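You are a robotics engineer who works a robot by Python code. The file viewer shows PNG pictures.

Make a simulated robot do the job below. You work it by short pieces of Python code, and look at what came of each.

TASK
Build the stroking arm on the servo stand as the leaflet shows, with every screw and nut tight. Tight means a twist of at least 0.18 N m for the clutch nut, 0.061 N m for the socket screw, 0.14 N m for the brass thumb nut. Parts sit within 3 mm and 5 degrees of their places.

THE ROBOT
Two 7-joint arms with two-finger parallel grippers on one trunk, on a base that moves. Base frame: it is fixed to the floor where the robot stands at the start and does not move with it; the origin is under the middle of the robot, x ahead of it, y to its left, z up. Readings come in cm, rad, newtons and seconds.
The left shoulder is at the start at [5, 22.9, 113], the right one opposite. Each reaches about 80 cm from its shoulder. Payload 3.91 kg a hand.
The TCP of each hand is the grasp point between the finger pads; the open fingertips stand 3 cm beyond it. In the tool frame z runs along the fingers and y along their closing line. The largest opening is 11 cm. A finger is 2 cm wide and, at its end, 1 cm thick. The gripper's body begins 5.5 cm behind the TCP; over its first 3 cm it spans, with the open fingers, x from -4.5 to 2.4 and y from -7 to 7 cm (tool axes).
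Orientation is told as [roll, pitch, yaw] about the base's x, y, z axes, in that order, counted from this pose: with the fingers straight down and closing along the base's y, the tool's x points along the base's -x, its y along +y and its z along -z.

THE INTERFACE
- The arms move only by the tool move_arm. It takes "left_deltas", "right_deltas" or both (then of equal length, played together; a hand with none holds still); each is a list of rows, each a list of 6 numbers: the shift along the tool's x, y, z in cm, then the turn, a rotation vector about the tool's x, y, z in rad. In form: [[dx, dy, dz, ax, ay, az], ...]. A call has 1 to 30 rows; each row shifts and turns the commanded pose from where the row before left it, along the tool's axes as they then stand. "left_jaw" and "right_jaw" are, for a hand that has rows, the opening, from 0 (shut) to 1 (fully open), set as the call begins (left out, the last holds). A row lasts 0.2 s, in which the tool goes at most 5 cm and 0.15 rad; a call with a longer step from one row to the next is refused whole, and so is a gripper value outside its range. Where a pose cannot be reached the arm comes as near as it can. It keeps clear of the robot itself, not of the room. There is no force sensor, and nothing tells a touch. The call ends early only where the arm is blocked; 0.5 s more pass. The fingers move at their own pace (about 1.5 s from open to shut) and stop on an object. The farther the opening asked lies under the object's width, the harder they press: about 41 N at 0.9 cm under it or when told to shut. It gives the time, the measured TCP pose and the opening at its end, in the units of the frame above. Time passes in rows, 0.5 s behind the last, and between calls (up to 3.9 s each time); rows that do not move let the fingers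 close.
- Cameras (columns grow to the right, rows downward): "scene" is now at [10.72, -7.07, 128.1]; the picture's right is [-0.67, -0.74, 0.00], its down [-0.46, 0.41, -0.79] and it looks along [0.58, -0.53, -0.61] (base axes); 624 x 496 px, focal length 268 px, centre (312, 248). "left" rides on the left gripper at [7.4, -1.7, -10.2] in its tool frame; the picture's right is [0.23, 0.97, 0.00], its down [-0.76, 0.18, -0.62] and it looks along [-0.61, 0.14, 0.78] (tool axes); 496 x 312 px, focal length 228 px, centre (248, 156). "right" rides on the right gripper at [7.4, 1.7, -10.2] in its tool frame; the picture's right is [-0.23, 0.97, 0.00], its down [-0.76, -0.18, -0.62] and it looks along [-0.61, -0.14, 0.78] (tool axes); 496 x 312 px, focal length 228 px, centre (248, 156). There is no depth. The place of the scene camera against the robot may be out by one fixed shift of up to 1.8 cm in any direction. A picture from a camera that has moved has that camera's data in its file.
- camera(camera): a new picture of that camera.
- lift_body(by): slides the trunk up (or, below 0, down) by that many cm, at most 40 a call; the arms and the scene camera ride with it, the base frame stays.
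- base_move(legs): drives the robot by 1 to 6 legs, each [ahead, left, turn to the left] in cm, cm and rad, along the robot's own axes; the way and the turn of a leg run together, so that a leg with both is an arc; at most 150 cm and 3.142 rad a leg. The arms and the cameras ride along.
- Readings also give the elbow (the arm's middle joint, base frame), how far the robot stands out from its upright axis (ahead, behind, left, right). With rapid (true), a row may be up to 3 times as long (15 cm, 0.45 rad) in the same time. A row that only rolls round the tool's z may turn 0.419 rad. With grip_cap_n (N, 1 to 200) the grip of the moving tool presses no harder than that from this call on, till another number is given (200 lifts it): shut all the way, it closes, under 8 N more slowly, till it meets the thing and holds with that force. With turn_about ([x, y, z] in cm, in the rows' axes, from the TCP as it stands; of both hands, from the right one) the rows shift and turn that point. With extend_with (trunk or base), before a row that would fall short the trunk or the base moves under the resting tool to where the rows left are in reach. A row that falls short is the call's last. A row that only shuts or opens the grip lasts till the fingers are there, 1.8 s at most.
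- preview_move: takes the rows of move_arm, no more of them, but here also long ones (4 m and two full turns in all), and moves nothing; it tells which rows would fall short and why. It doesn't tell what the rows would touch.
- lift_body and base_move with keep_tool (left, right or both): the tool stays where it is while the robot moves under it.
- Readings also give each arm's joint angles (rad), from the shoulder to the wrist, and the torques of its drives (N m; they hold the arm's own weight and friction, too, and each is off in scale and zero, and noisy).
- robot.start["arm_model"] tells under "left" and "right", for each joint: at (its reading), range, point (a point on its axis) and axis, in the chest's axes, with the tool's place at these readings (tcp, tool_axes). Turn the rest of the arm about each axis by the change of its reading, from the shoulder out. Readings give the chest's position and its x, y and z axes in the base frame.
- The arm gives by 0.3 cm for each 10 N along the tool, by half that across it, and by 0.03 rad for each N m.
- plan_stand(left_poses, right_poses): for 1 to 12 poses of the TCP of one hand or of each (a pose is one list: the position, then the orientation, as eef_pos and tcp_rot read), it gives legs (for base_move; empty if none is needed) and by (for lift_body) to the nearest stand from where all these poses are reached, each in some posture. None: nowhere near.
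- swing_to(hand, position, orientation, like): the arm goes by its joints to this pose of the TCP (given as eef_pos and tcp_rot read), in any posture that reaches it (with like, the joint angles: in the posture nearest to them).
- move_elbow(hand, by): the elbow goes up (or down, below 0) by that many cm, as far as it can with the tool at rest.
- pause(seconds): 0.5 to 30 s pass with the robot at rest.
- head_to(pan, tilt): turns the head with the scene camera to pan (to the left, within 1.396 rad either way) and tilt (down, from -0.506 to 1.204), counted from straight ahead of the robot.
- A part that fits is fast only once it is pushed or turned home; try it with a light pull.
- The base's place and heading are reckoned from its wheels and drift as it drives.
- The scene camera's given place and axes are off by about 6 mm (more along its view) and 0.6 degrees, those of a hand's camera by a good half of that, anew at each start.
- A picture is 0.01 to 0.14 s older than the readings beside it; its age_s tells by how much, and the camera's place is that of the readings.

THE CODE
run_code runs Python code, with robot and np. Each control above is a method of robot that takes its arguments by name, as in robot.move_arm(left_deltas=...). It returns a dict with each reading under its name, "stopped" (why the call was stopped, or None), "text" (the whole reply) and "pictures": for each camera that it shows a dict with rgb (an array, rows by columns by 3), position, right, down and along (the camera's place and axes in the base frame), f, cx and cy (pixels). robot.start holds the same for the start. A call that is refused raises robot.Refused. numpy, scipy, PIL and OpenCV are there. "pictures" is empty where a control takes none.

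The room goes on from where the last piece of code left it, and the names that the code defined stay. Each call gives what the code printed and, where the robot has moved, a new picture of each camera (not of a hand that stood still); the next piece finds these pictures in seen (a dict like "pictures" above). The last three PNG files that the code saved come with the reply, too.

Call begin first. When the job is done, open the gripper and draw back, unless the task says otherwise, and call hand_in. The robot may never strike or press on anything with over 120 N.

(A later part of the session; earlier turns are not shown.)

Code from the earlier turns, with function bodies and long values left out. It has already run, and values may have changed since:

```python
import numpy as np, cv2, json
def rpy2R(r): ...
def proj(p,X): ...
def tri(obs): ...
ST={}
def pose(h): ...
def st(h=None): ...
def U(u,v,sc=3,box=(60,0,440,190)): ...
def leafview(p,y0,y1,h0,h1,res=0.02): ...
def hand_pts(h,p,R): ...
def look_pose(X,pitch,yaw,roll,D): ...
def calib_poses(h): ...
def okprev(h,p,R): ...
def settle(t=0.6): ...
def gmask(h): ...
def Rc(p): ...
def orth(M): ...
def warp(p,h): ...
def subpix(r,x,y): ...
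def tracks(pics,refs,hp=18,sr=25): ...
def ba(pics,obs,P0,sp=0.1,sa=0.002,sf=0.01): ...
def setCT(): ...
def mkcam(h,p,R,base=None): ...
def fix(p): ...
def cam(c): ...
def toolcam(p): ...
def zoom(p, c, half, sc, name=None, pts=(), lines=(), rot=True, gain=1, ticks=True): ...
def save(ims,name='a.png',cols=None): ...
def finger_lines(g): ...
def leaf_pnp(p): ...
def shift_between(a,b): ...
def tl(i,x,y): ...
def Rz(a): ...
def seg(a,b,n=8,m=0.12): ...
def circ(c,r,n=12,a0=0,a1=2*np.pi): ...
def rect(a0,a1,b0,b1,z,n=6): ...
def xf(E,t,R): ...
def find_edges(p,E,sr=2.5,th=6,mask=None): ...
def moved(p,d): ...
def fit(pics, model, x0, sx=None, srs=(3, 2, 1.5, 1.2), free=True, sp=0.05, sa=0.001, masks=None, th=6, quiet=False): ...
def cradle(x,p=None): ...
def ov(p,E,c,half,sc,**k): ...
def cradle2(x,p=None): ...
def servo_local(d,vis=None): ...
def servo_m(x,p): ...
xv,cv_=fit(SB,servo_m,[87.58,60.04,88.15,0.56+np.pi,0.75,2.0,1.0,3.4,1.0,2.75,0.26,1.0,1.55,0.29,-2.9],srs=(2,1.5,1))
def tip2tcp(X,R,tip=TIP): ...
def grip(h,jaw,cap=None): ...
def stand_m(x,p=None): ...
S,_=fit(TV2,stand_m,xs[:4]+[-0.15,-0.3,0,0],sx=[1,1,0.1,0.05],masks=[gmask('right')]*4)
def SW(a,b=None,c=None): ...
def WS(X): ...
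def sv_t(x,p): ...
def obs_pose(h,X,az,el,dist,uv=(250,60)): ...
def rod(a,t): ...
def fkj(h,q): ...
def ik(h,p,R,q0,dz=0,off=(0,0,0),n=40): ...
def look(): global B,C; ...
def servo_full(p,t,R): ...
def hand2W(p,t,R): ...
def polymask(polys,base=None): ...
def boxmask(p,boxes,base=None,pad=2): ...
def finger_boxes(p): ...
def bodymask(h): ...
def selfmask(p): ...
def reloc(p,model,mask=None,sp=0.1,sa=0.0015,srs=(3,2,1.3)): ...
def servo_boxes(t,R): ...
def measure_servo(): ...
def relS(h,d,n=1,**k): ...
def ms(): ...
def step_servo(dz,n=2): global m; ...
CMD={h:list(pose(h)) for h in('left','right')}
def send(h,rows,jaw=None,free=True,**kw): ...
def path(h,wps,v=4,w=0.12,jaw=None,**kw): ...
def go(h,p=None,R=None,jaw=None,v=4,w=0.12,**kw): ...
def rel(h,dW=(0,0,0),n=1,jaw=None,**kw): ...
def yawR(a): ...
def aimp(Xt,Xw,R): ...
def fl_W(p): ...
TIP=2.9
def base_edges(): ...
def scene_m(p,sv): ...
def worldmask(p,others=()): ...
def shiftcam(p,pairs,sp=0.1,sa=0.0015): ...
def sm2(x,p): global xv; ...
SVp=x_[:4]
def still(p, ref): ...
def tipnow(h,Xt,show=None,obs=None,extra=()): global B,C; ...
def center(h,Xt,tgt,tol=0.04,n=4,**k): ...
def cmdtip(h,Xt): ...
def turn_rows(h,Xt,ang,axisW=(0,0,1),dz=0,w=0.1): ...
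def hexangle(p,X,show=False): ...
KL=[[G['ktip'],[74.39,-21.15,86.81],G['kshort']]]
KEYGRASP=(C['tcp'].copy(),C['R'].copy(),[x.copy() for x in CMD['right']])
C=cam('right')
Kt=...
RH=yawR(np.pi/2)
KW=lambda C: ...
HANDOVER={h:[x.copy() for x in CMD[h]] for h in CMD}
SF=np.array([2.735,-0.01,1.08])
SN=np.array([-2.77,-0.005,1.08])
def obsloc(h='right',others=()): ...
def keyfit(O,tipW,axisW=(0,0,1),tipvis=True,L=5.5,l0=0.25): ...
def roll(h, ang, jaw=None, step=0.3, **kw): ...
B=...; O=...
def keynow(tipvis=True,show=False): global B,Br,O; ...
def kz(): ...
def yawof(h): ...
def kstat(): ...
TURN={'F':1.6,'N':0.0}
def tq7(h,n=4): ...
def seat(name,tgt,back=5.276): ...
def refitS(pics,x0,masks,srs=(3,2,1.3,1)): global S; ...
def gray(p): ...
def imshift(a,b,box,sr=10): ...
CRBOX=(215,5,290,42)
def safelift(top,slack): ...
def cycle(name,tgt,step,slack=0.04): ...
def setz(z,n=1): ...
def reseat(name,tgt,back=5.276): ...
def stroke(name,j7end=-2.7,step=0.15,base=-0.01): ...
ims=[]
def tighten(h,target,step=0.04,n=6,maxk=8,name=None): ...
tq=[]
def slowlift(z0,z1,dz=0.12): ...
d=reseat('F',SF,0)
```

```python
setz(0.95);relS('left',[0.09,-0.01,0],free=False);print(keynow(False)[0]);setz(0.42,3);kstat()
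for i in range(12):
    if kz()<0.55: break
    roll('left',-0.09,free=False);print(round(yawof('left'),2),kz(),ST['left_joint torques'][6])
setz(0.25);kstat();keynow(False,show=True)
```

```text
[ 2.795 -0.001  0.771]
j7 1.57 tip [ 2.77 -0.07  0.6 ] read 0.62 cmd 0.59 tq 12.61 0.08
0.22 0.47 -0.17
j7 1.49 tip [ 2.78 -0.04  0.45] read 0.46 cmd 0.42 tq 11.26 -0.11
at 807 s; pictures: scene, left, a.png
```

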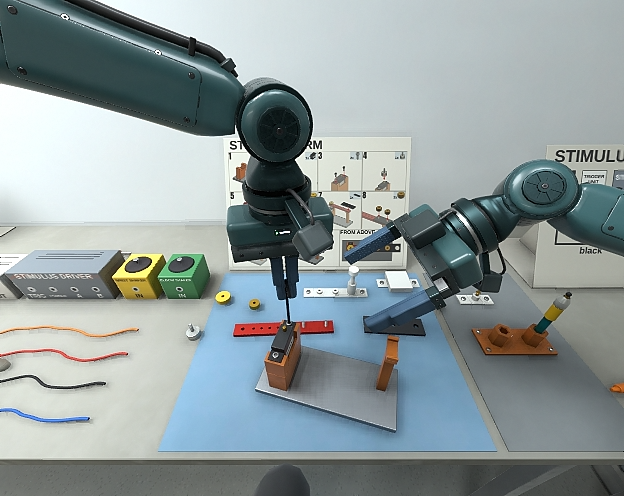

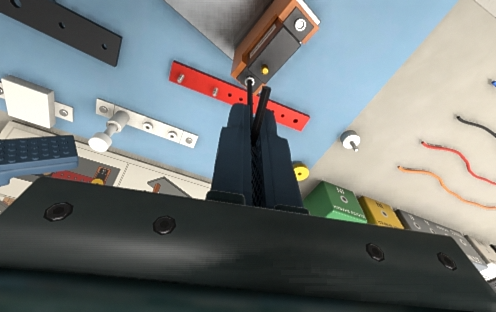

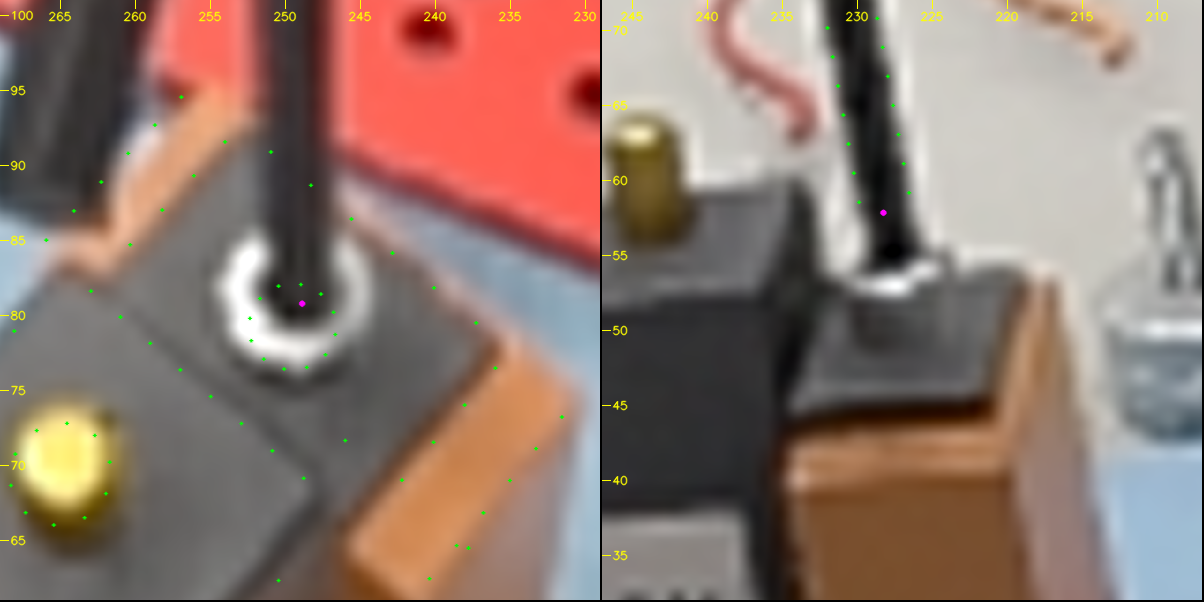

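```python
tighten('left',0.1,step=0.02,n=6,maxk=3)
tq=[]
for i in range(4): roll('left',0.025,free=False);tq.append(ST['left_joint torques'][6])
print('ccw',tq)
ok=slowlift(0.37,1.2)
keynow(False,show=True)
```

```text
j7 1.393 [-0.21, -0.14, -0.18, -0.17, -0.23, -0.16] -0.182
ccw [-0.02, -0.01, 0.02, 0.07]
z 0.37 read 0.45 [ 0.2 -0.2] 14.72 2.95 0.09
z 0.49 read 0.45 [ 0.5 -0.1] 17.01 3.65 -0.01
z 0.61 read 0.46 [ 0.6 -0.1] 17.97 4.29 -0.04
z 0.73 read 0.47 [ 0.7 -0.1] 17.74 4.19 0.03
z 0.85 read 0.60 [ 0.7 -0. ] 17.84 4.08 0.0
z 0.97 read 0.77 [0.6 0. ] 16.39 3.92 0.03
z 1.09 read 1.09 [0.6 0. ] 16.79 3.79 0.03
at 814 s; pictures: scene, left, a.png
```

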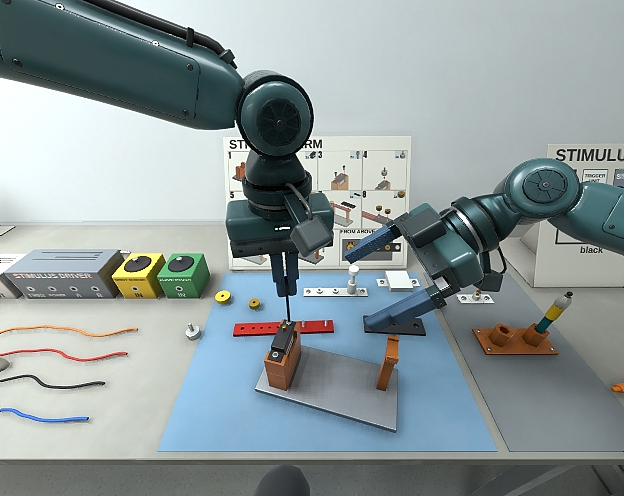

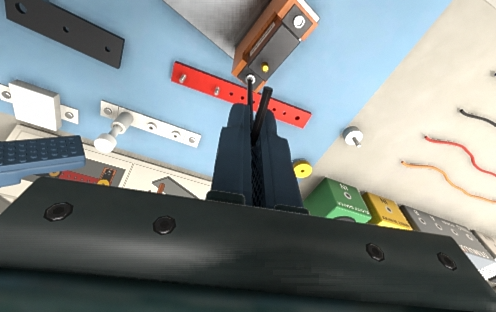

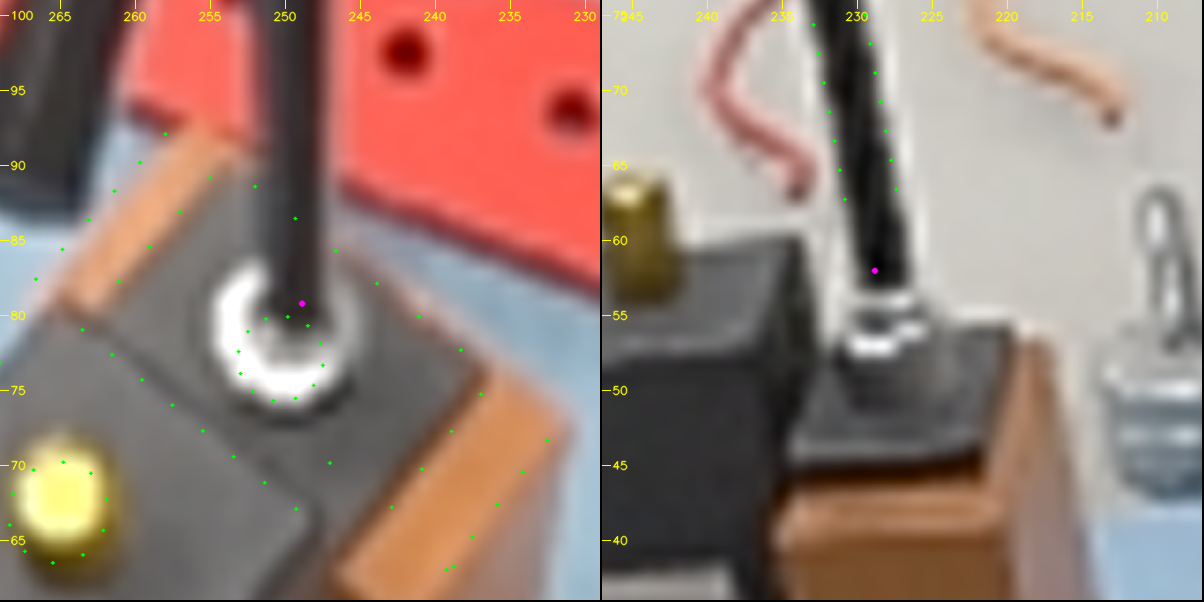

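```python
setz(5,3)
path('right',[(CMD['right'][0]+[0,-8,5],None),([61,-19,112],RH)],jaw=0.15,v=3)
pL,RL_=HANDOVER['left']
path('left',[([56,4,111],rpy2R([-0.7,0,0])),([60,3,110],RL_),(pL,RL_)],v=3,w=0.1)
pR,RR_=HANDOVER['right']
path('right',[(pR+[0,0,4],RR_),(pR+[0,0,1.4],RR_)],v=2);look();st()
kl=lambda B:[[B['tcp']+B['R']@np.array(x) for x in([0,0.02,9.33],[0,0,0.05],[3.37,0,0.05])]]
print('key tip in right tool',C['R'].T@(kl(B)[0][0]-C['tcp']),Kt['tip'])
save([zoom(C,(243,120),(50,50),7,lines=kl(B)+[[C['tcp']+C['R']@(Kt[k]+[0,0,1.4]) for k in('tip','bend')]],gain=1.3),zoom(B,(245,100),(50,50),7,lines=kl(B),gain=1.3)])
```

```text
left pos [ 61.13  -0.98 104.44] rpy [-1.576 -0.001 -0.004] gap 0.32 q [0.974, 0.672, -1.077, 1.791, 2.468, -0.635, 0.298] elb [ 43.  41. 100.]
right pos [ 61.1   -8.03 108.81] rpy [-0.002 -0.002  1.565] gap 1.58 q [1.911, 0.473, -1.559, 1.637, 1.887, -1.714, -0.375] elb [ 48. -35. 123.]
t 825.0 chest [ 16.33   0.43 113.42]
key tip in right tool [ 2.206 -0.005  4.309] [2.137 0.019 2.299]
at 825 s; pictures: scene, right, left, a.png
```

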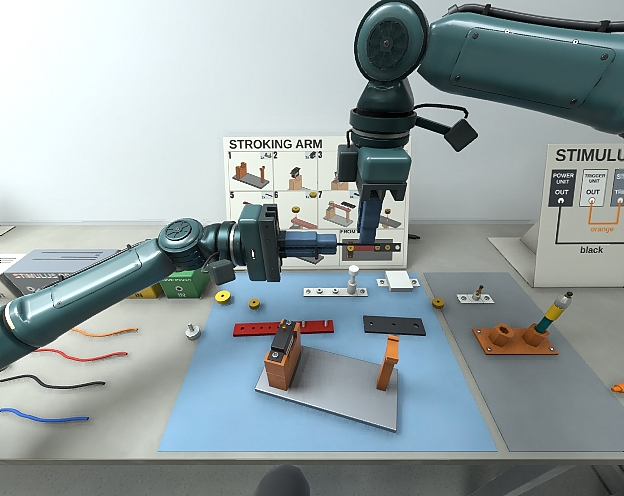

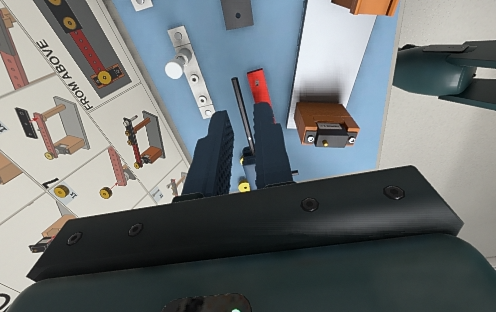

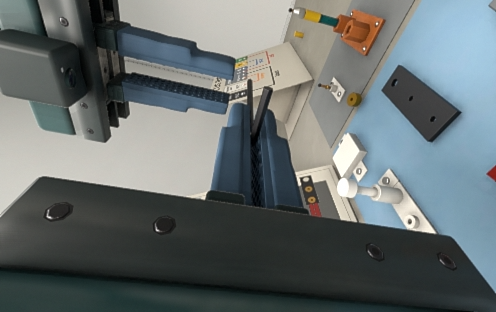

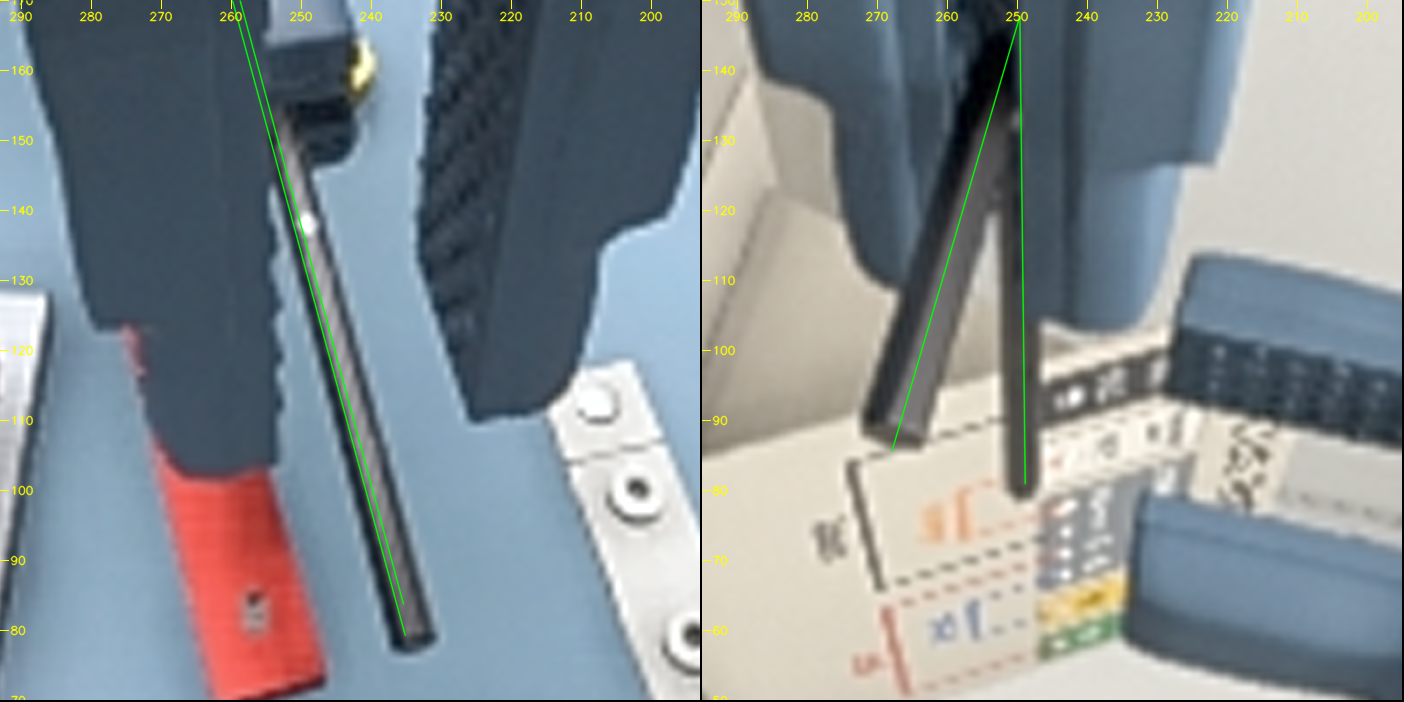

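```python
send('right',[[0.05,-0.03,1.0,0,0,0]]*2,free=False);look()
KtR=C['R'].T@(kl(B)[0][0]-C['tcp']);print(KtR)
print(grip('right',0,20));send('right',[[0]*6]*2,free=False);C=cam('right');im0=zoom(toolcam(C),(243,110),(35,35),9,lines=[[Kt['tip'],Kt['bend']]],gain=1.3)
if 0.25<ST['right_finger_gap']<0.5:
    grip('left',0.17);send('left',[[0,0,-1.5,0,0,0]]*5)
look();st()
save([im0,zoom(toolcam(C),(243,110),(35,35),9,lines=[[Kt['tip'],Kt['bend']]],gain=1.3),zoom(B,(250,75),(40,35),8,lines=KW(C),gain=1.2)],cols=2)
```

```text
[2.167 0.032 2.268]
0.34
left pos [ 60.93   6.73 104.26] rpy [-1.573  0.    -0.003] gap 1.83 q [0.831, 0.824, -0.888, 1.812, 2.513, -0.815, 0.26] elb [39. 45. 99.]
right pos [ 61.15  -8.07 106.8 ] rpy [0.   0.   1.57] gap 0.34 q [1.888, 0.485, -1.593, 1.663, 1.862, -1.669, -0.379] elb [ 48. -35. 122.]
t 829.8 chest [ 16.34   0.41 113.48]
at 830 s; pictures: scene, right, left, a.png
```

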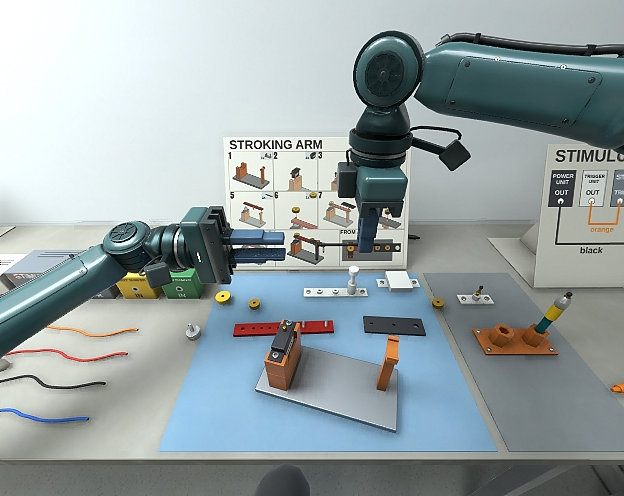

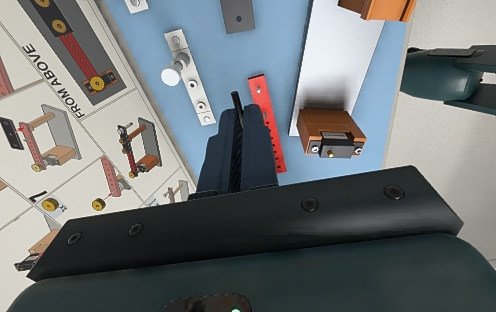

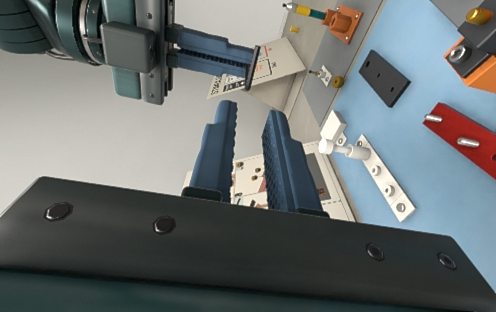

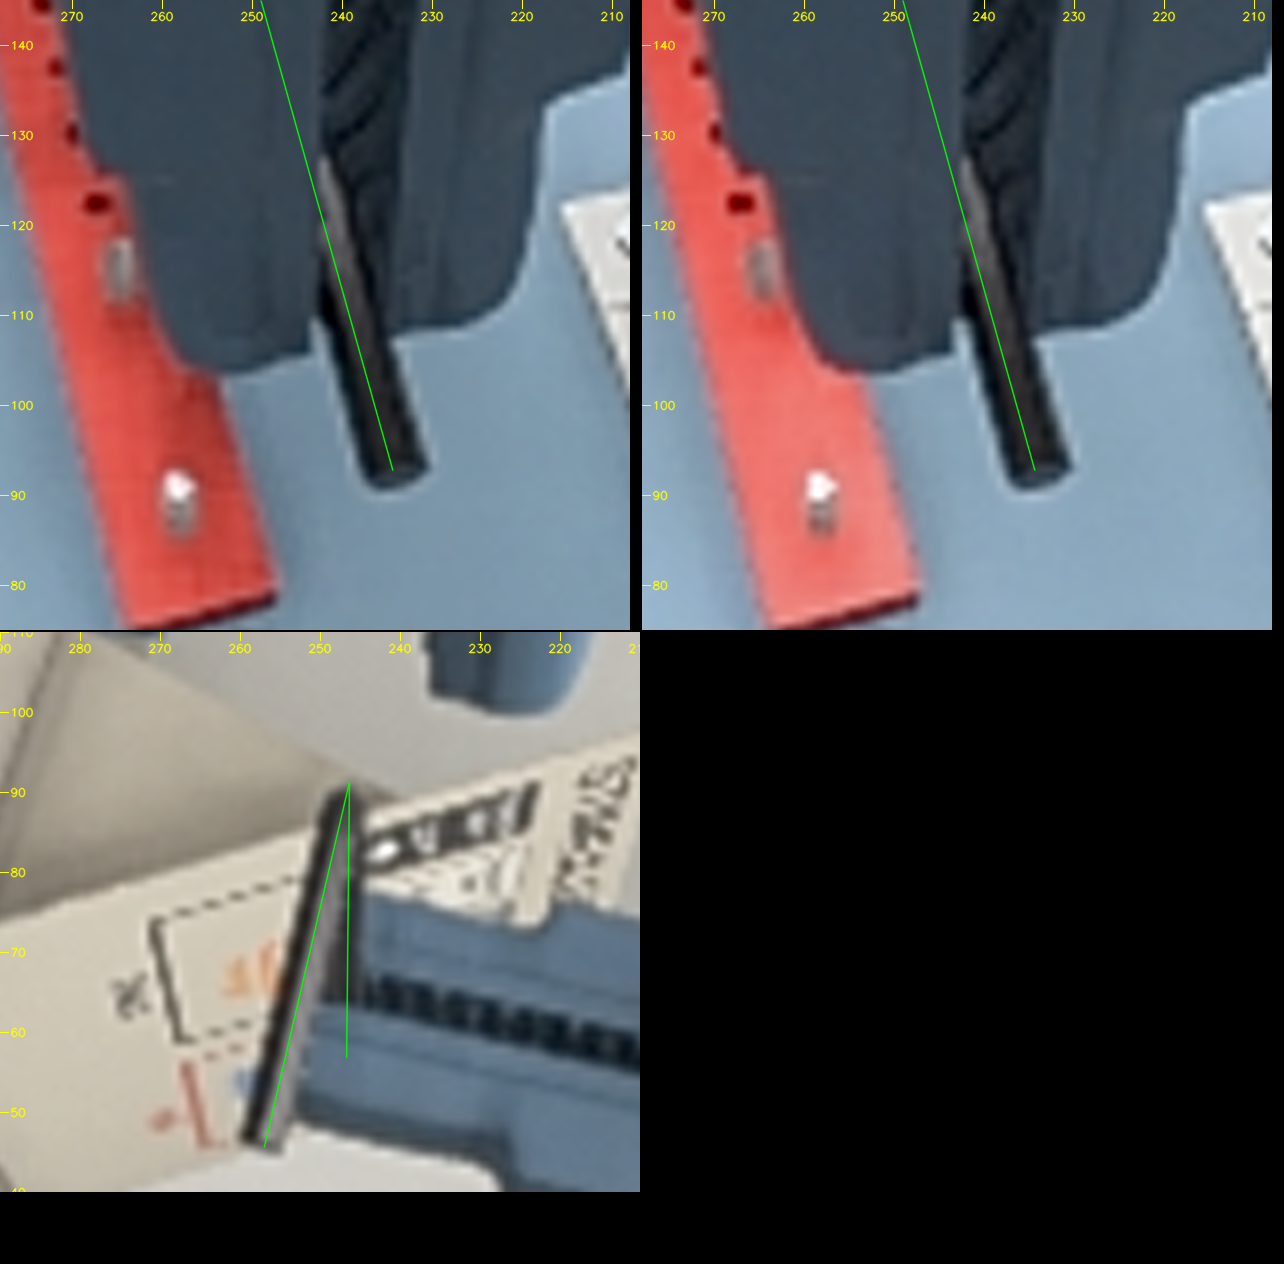

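```python
path('left',[([58,19,109],rpy2R([-0.9,0,-0.3])),([56,26,106],yawR(0))],v=3,jaw=0.5)
pk,Rk=KEYGRASP[0],KEYGRASP[1]
path('right',[([63,-19,105],Rk),(pk+[-1.5,0,6],Rk),(pk+[0,0,1.2],Rk)],v=3,w=0.1)
C=cam('right');print(C['tcp']-pk,CMD['right'][0]-pk)
d=pk-0.5*(C['tcp']+CMD['right'][0]);rel('right',d+[0,0,0.03],n=4,free=False);C=cam('right');print(C['tcp']-pk,ST['right_joint torques'])
grip('right',0.13);rel('right',[0,0,1.5],n=3);rel('right',[0,0,4.5],n=2,jaw=0.5);C=cam('right')
save([zoom(C,proj(C,[70.5,-20,86.8]).round(),(60,60),7,lines=KL,gain=1.2)])
```

```text
[-0.01  -0.115  1.211] [0.006 0.001 1.205]
[ 0.202  0.05  -0.012] [13.66, -0.42, 6.19, -0.44, -0.09, 0.03, 0.0]
at 842 s; pictures: scene, right, left, a.png
```

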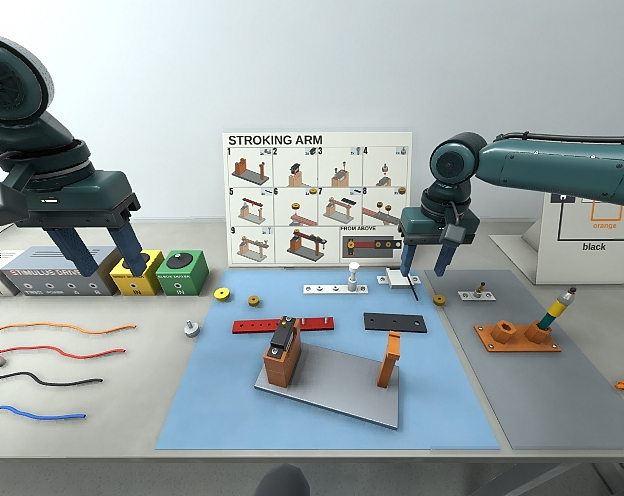

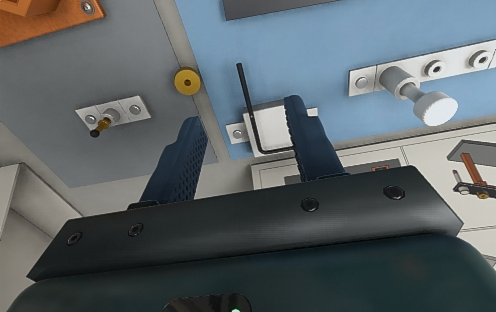

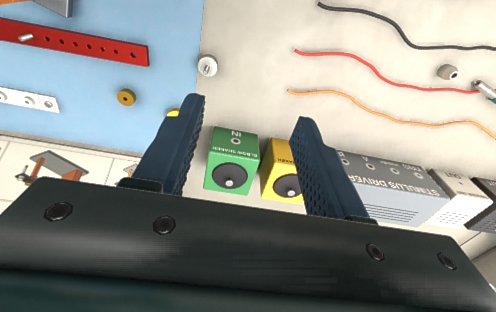

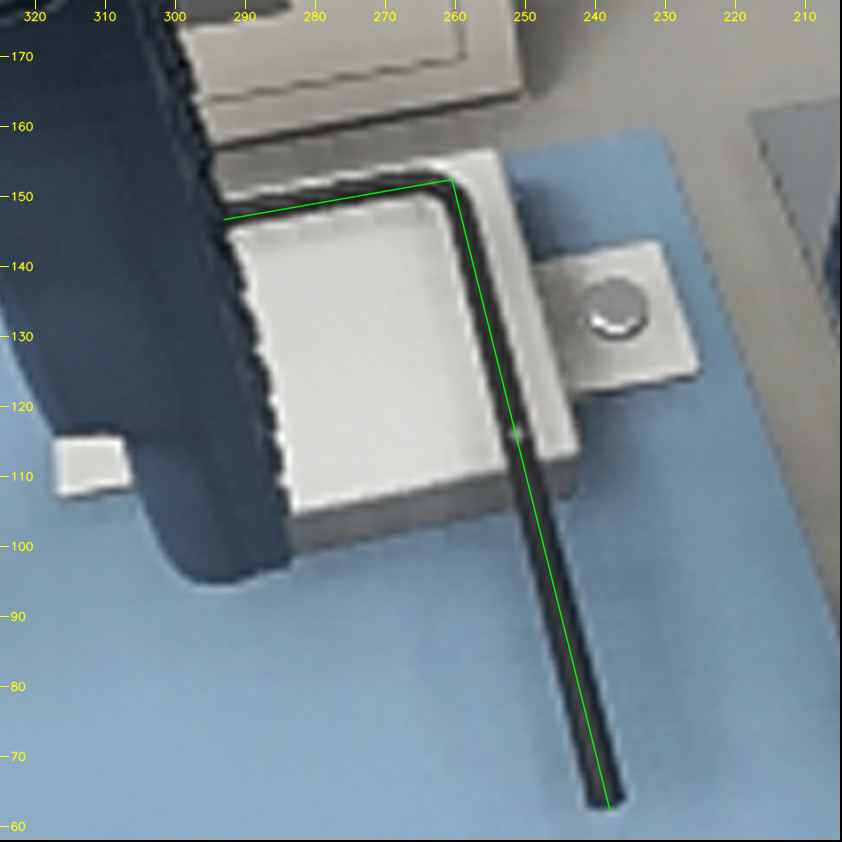

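```python
go('right',[60,-24,106],yawR(0.3),v=3)
HV=[]
for p,r_ in (([61,20,94],[0,0,0]),([62,21,95],[0,-0.1,-1.2]),([62,20,95],[0,-0.1,1.0]),([66,17,95],[0,0,0]),([66,17,95],[0,-0.1,-1.3])):
    ok,t=okprev('left',p,r_)
    if not ok: print('skip',p,t[:150]);continue
    go('left',p,r_,v=3,jaw=1);HV.append(cam('left'))
po,Ro=obs_pose('left',[60.3,22,86.5],-0.3,0.5,19,(248,55));print(po,hand_pts('left',po,Ro).min(0))
path('left',[([60,22,98],yawR(-0.4)),(po,Ro)],v=3);HV.append(cam('left'))
save([zoom(c,proj(c,[60.3,22,86.5]).round(),28,8) for c in HV[:3]+HV[5:]]+[zoom(c,proj(c,[67.5,16,86]).round(),56,4) for c in HV[3:5]],cols=3)
```

```text
[55.666 24.366 94.178] [42.334 16.801 91.395]
at 860 s; pictures: scene, right, left, a.png
```

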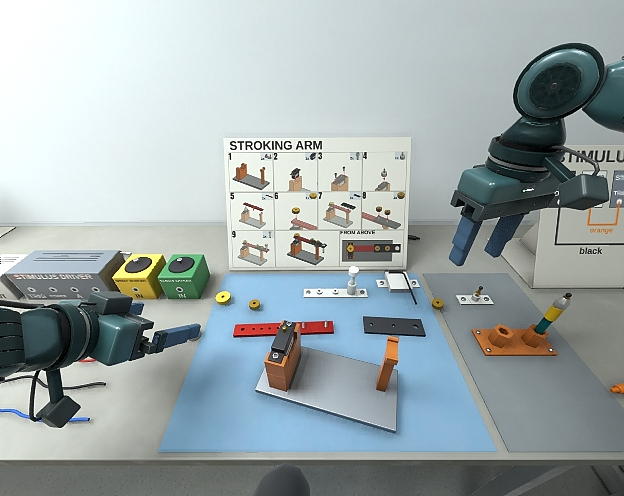

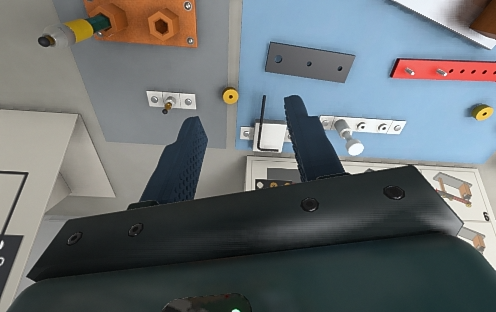

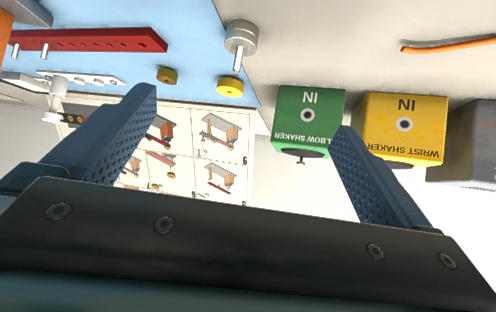

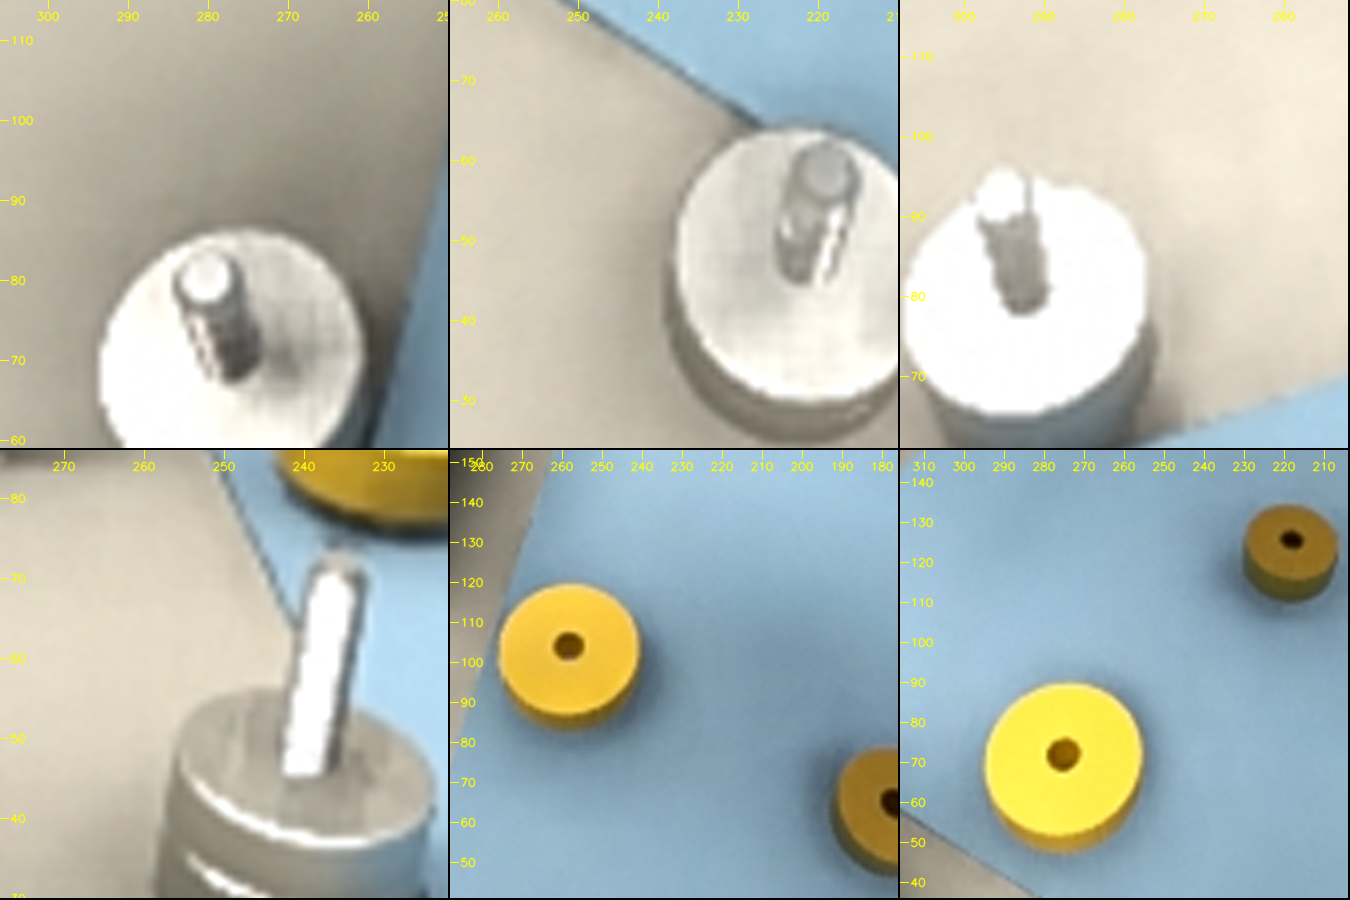

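```python
go('left',CMD['left'][0]+[2,-2,5],[0,-0.3,-0.2],v=3)
stud,e=tri([(HV[0],280.2,80.4),(HV[1],219,58.3),(HV[2],295.2,93),(HV[5],235.7,71.5)]);print('stud top',stud,e)
def hubm(x,p):
    c=np.array(x[:3]);d=c-p['position'];az=np.arctan2(-d[1],-d[0])
    return np.vstack([circ(c,x[3],24),circ(c+[0,0,-x[4]],x[3],10,az-1.1,az+1.25)])
hc=tri([(HV[0],277,70.5),(HV[1],221.3,47.5),(HV[2],292.5,80),(HV[5],239.6,46.8)]);print(hc)
xhub,ch=fit([HV[i] for i in(0,1,2,5)],hubm,[*hc[0],1.1,1.3],srs=(3,2,1.3))
def nutm(x,p): 
    c=np.array(x[:3]);d=c-p['position'];az=np.arctan2(-d[1],-d[0])
    return np.vstack([circ(c,x[3],24),circ(c,x[5],12),circ(c+[0,0,-x[4]],x[3],10,az-1.1,az+1.25)])
y0=tri([(HV[3],258.3,104),(HV[4],275.2,72)]);b0=tri([(HV[3],176.5,65),(HV[4],218.2,125.8)]);print(y0,b0)
vis=lambda X,L:[c for c in L if (lambda u:20<u[0]<476 and 15<u[1]<170 and selfmask(c)[int(u[1]),int(u[0])]>0)(proj(c,X))]
Ly=vis(y0[0],HV);xyel,cy_=fit(Ly,nutm,[*y0[0],1.35,0.9,0.28],srs=(3,2,1.3),masks=[selfmask(c) for c in Ly])
Lb=vis(b0[0],HV);xb1,cb_=fit(Lb,nutm,[*b0[0],1.0,1.1,0.23],srs=(3,2,1.3),masks=[selfmask(c) for c in Lb])
save([ov(c,hubm(xhub,c),proj(c,xhub[:3]).round(),32,5) for c in ch]+[ov(c,nutm(xyel,c),proj(c,xyel[:3]).round(),25,6.4) for c in cy_[-4:]]+[ov(c,nutm(xb1,c),proj(c,xb1[:3]).round(),25,6.4) for c in cb_[-4:]],cols=4)
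```

```text
stud top [59.161 21.589 88.296] [array([-0.2, -0.1]), array([-0.3, -0.3]), array([ 0.1, -1.3]), array([1.1, 1.1])]
(array([59.127, 21.563, 86.397]), [array([-0.2, -0.2]), array([-0.3,  0. ]), array([ 0.1, -0.7]), array([1.1, 0.7])])
fit [59.15  21.575 86.368  1.192  1.313] sd [0.031 0.027 0.05  0.005 0.016] n 127 med 0.13
(array([67.485, 18.234, 86.529]), [array([-0.2,  0.4]), array([-0.3, -0.4])]) (array([65.689, 11.411, 86.516]), [array([-0.2,  0.4]), array([-0.2, -0.3])])
fit [67.479 18.215 86.576  1.482  0.856  0.295] sd [0.035 0.023 0.048 0.005 0.015 0.005] n 276 med 0.15
fit [65.647 11.42  86.544  1.048  0.947  0.245] sd [0.038 0.045 0.057 0.006 0.018 0.007] n 175 med 0.17
at 861 s; pictures: scene, left, a.png
```

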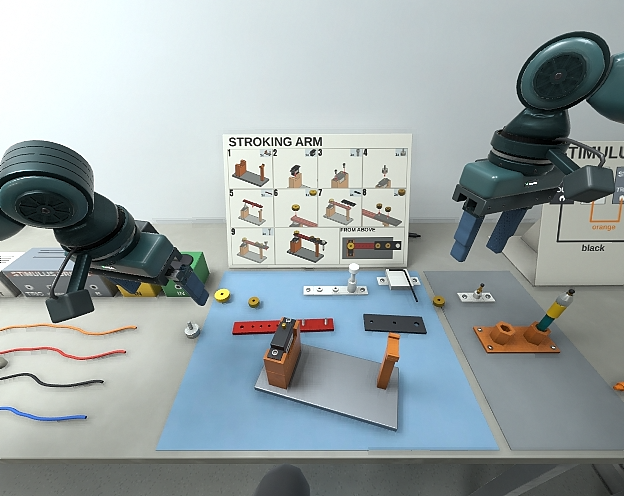

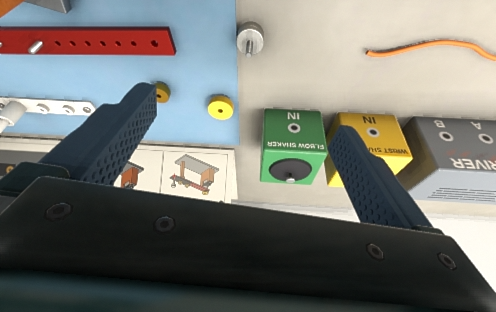

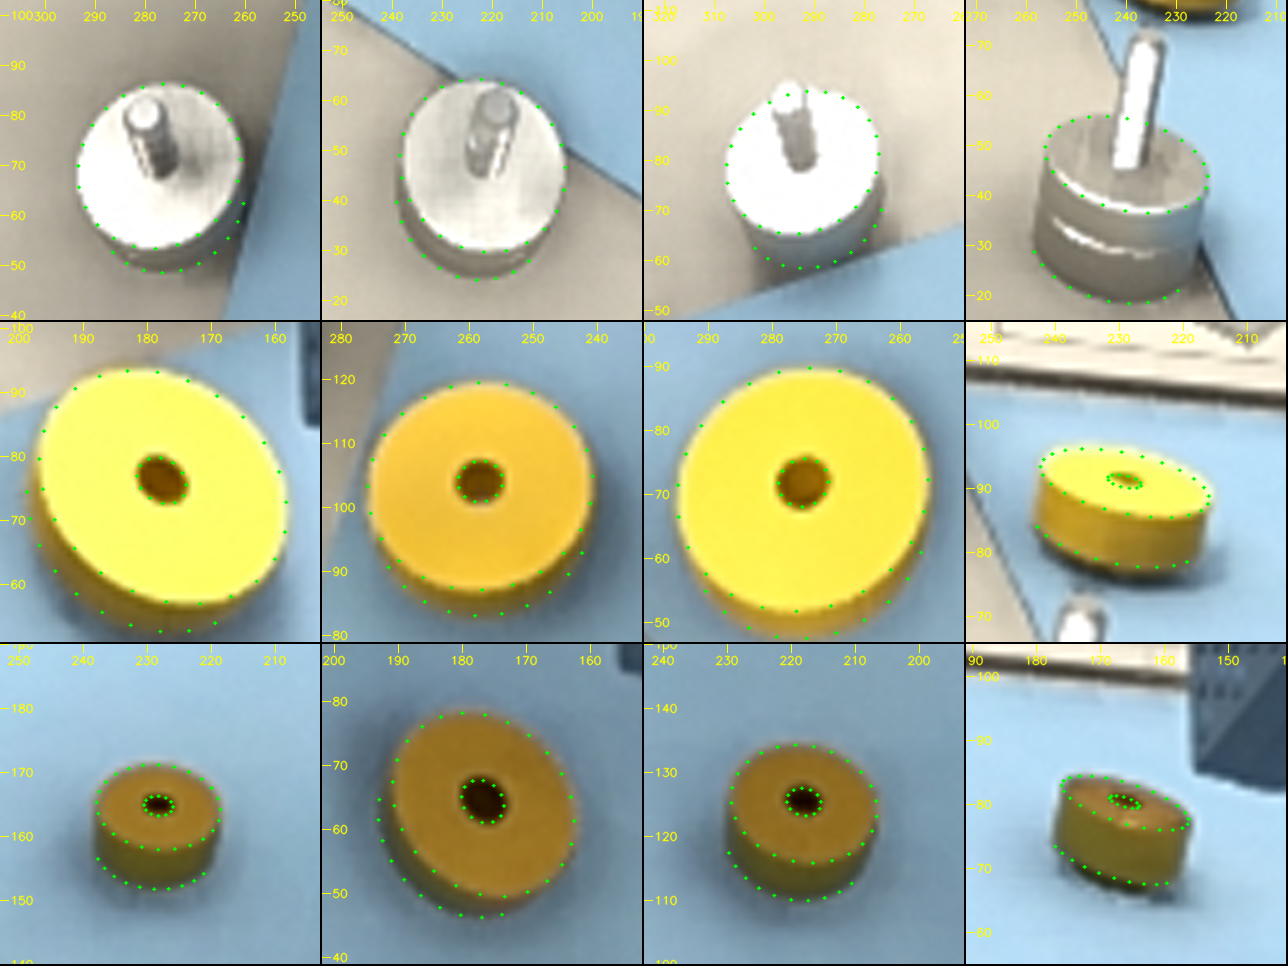

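```python
def circ_in_hand(h,x0,r,sx=(0.3,0.3,0.02),mask=None,extra=None):
    p=cam(h);t=toolcam(p);tp=dict(t);tp['gap']=p['gap']
    m=boxmask(t,finger_boxes(tp),bodymask(h),pad=1)
    f=lambda x,q:circ(x[:3],r,36) if extra is None else np.vstack([circ(x[:3],r,36),circ(x[:3]+[0,0,extra[1]],extra[0],12)])
    x,_=fit([t],f,x0,sx=sx,free=False,masks=[m],srs=(4,2.5,1.3),quiet=True)
    return x,ov(t,f(x,0),proj(t,x).round(),35,7,gain=1.3),p
Rg=yawR(-0.27);ht=np.array([0,0,TIP-1.05]);pg=aimp(ht,xhub[:3],Rg)
path('left',[(pg+[0,0,6],Rg),(pg+[0,0,1.6],Rg)],jaw=0.38,v=2.5)
p=cam('left');x0=p['R'].T@(xhub[:3]-p['tcp']);x,im0,p=circ_in_hand('left',x0,1.19);print(x0,x)
send('left',[[x[0]/3,x[1]/3,(x[2]-ht[2])/3,0,0,0]]*3,free=False)
p=cam('left');x0=p['R'].T@(xhub[:3]-p['tcp']);x,im1,p=circ_in_hand('left',x0,1.19);print(x0,x)
save([im0,im1])
```

```text
[-0.086  0.043  3.24 ] [-0.09   0.002  3.226]
[0.158 0.04  1.912] [0.071 0.054 1.889]
at 863 s; pictures: scene, left, a.png
```

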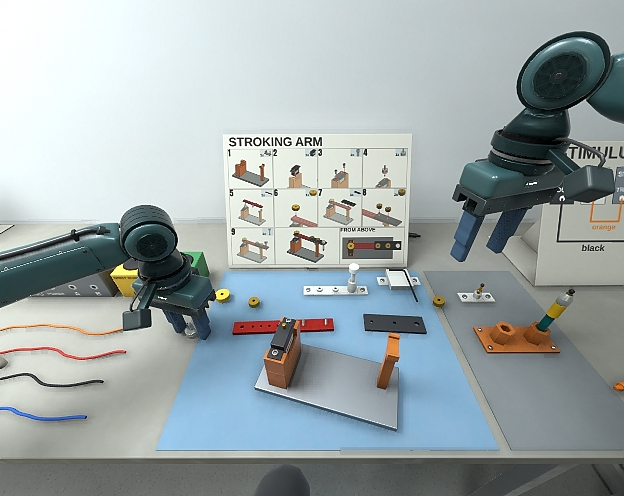

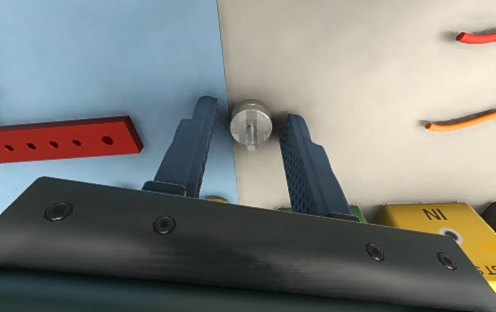

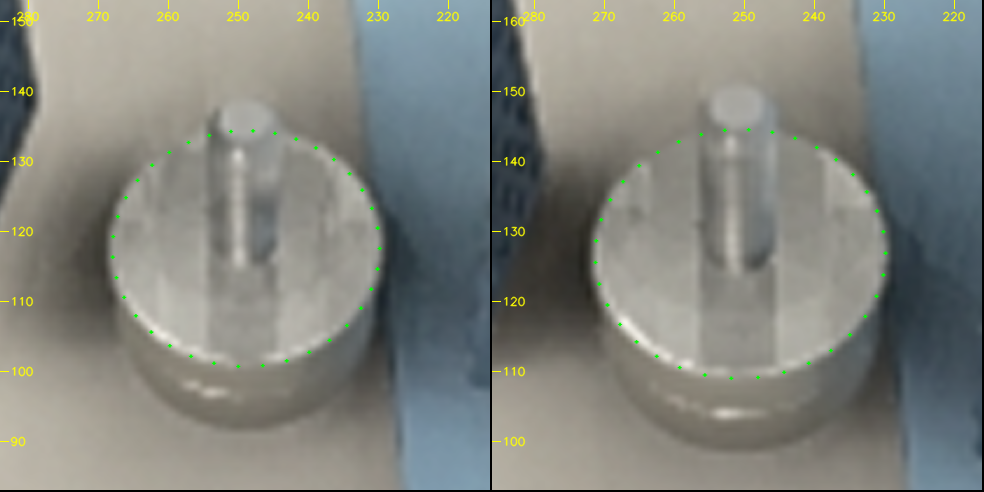

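```python
print(grip('left',0,200));send('left',[[0]*6]*2,free=False);rel('left',[0,0,2],n=3)
hubt,im0,p=circ_in_hand('left',[0.07,0,1.89],1.19);print(hubt,ST['left_finger_gap'])
SP=np.array([SVp[0]+1.0,SVp[1]+0.003,SVp[2]+xv[12]]);print(SP)
hb=hubt+[0,0,1.31]
Rp=yawR(S[3])
path('left',[(CMD['left'][0]+[0,0,12],None),(aimp(hb,SW(SP+[0,0,3.5]),Rp),Rp),(aimp(hb,SW(SP+[0,0,0.7]),Rp),Rp)],v=3)
po,Ro=obs_pose('right',SW(SP),1.6,0.30,27,(250,55));print(po,hand_pts('right',po,Ro).round(1),okprev('right',po+[0,-8,4],Ro))
path('right',[(po+[0,-10,5],Ro),(po,Ro)],jaw=1,v=3)
HB=[((-1.25,-1.25,hubt[2]),(1.35,1.25,hb[2])),((-.3,-.3,hubt[2]-2),(.4,.3,hubt[2]))]
look();Cr=reloc(C,lambda q:scene_m(q,SVp),worldmask(C,[B]),srs=(2.5,1.5,1))
print(tipnow('left',hb,SW(SP+[0,0,0.5]),Cr,extra=HB));save([im0],'b.png')
```

```text
2.28
[0.049 0.041 1.885] 2.28
[ 0.979 -0.029  1.797]
[ 54.819  -9.294 104.24 ] [[ 47.7  -7.8 101.8]
 [ 47.6  -6.8 103.5]
 [ 61.6  -6.7 101.8]
 [ 61.5  -5.7 103.5]
 [ 48.  -12.2 111. ]
 [ 62.  -11.  111. ]
 [ 48.3 -15.8 105.1]
 [ 62.3 -14.6 105.1]
 [ 53.6 -22.4 100.5]] (True, 'every row is in reach')
[ 1.02  -0.067  2.537]
at 873 s; pictures: scene, right, left, a.png, b.png
```

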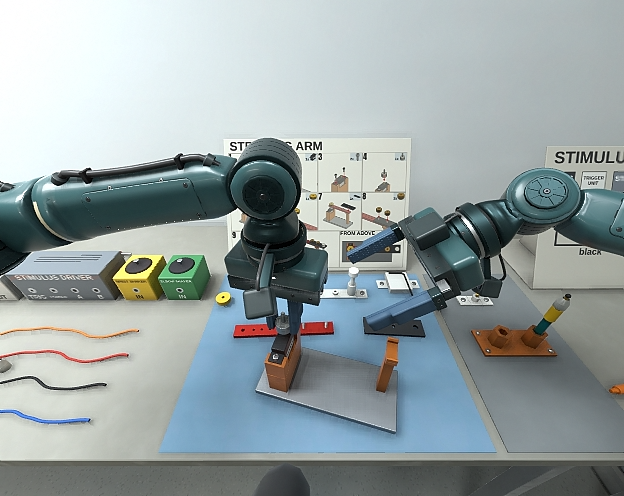

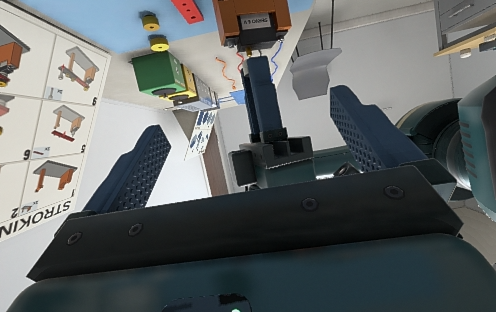

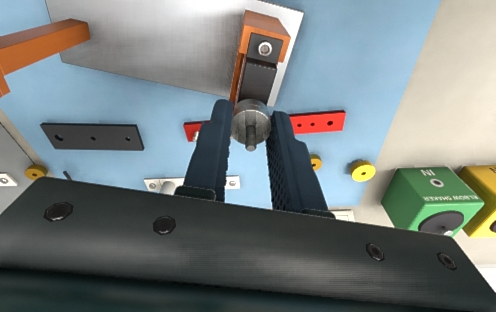

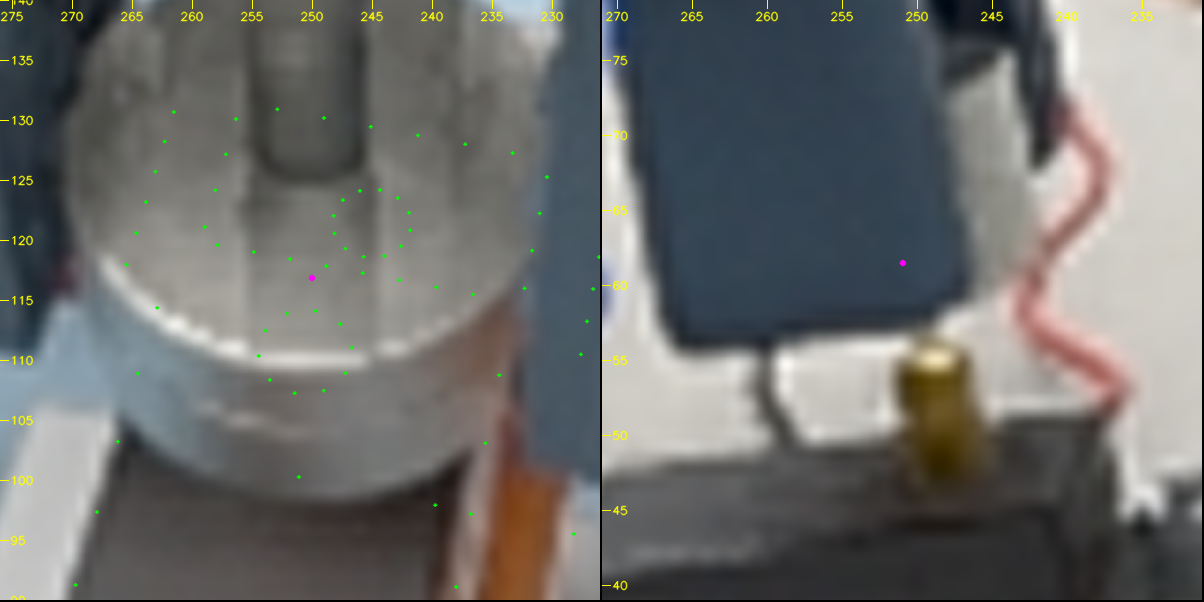

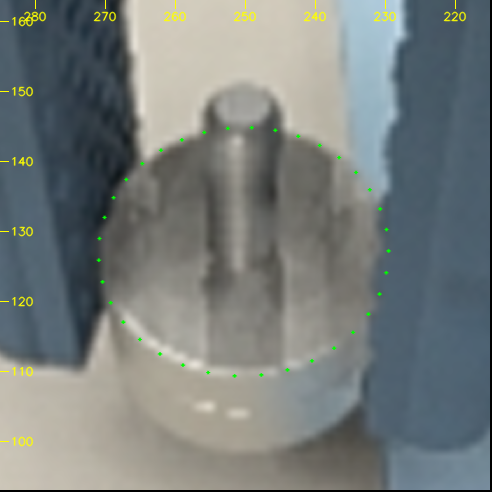

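```python
def tipread(h,Xt): p,R=pose(h);return WS(p+R@Xt)
relS('left',[0,0.03,-0.5],free=False);m=center('left',hb,SP[:2]+[0.02,0],0.04,extra=HB)
zc=m[2]
for dz in(0.25,0.2,0.15):
    relS('left',[0,0,-dz],free=False);zc-=dz;m=tipnow('left',hb,SW(SP+[0,0,0.0]),Cr,extra=HB);print(m,'want',round(zc,2),'read',tipread('left',hb)[2].round(2),ST['left_joint torques'][:3])
    if m[2]-zc>0.2: break
```

```text
tip [ 0.838 -0.077  2.069]
  tip [ 0.979 -0.017  2.005]
[ 1.    -0.01   1.824] want 1.76 read 1.78 [16.33, 1.1, 4.21]
[1.038 0.065 1.504] want 1.56 read 1.49 [15.89, 0.26, 4.44]
[1.037 0.012 1.532] want 1.41 read 1.41 [15.3, 0.4, 4.24]
at 875 s; pictures: scene, left, a.png
```

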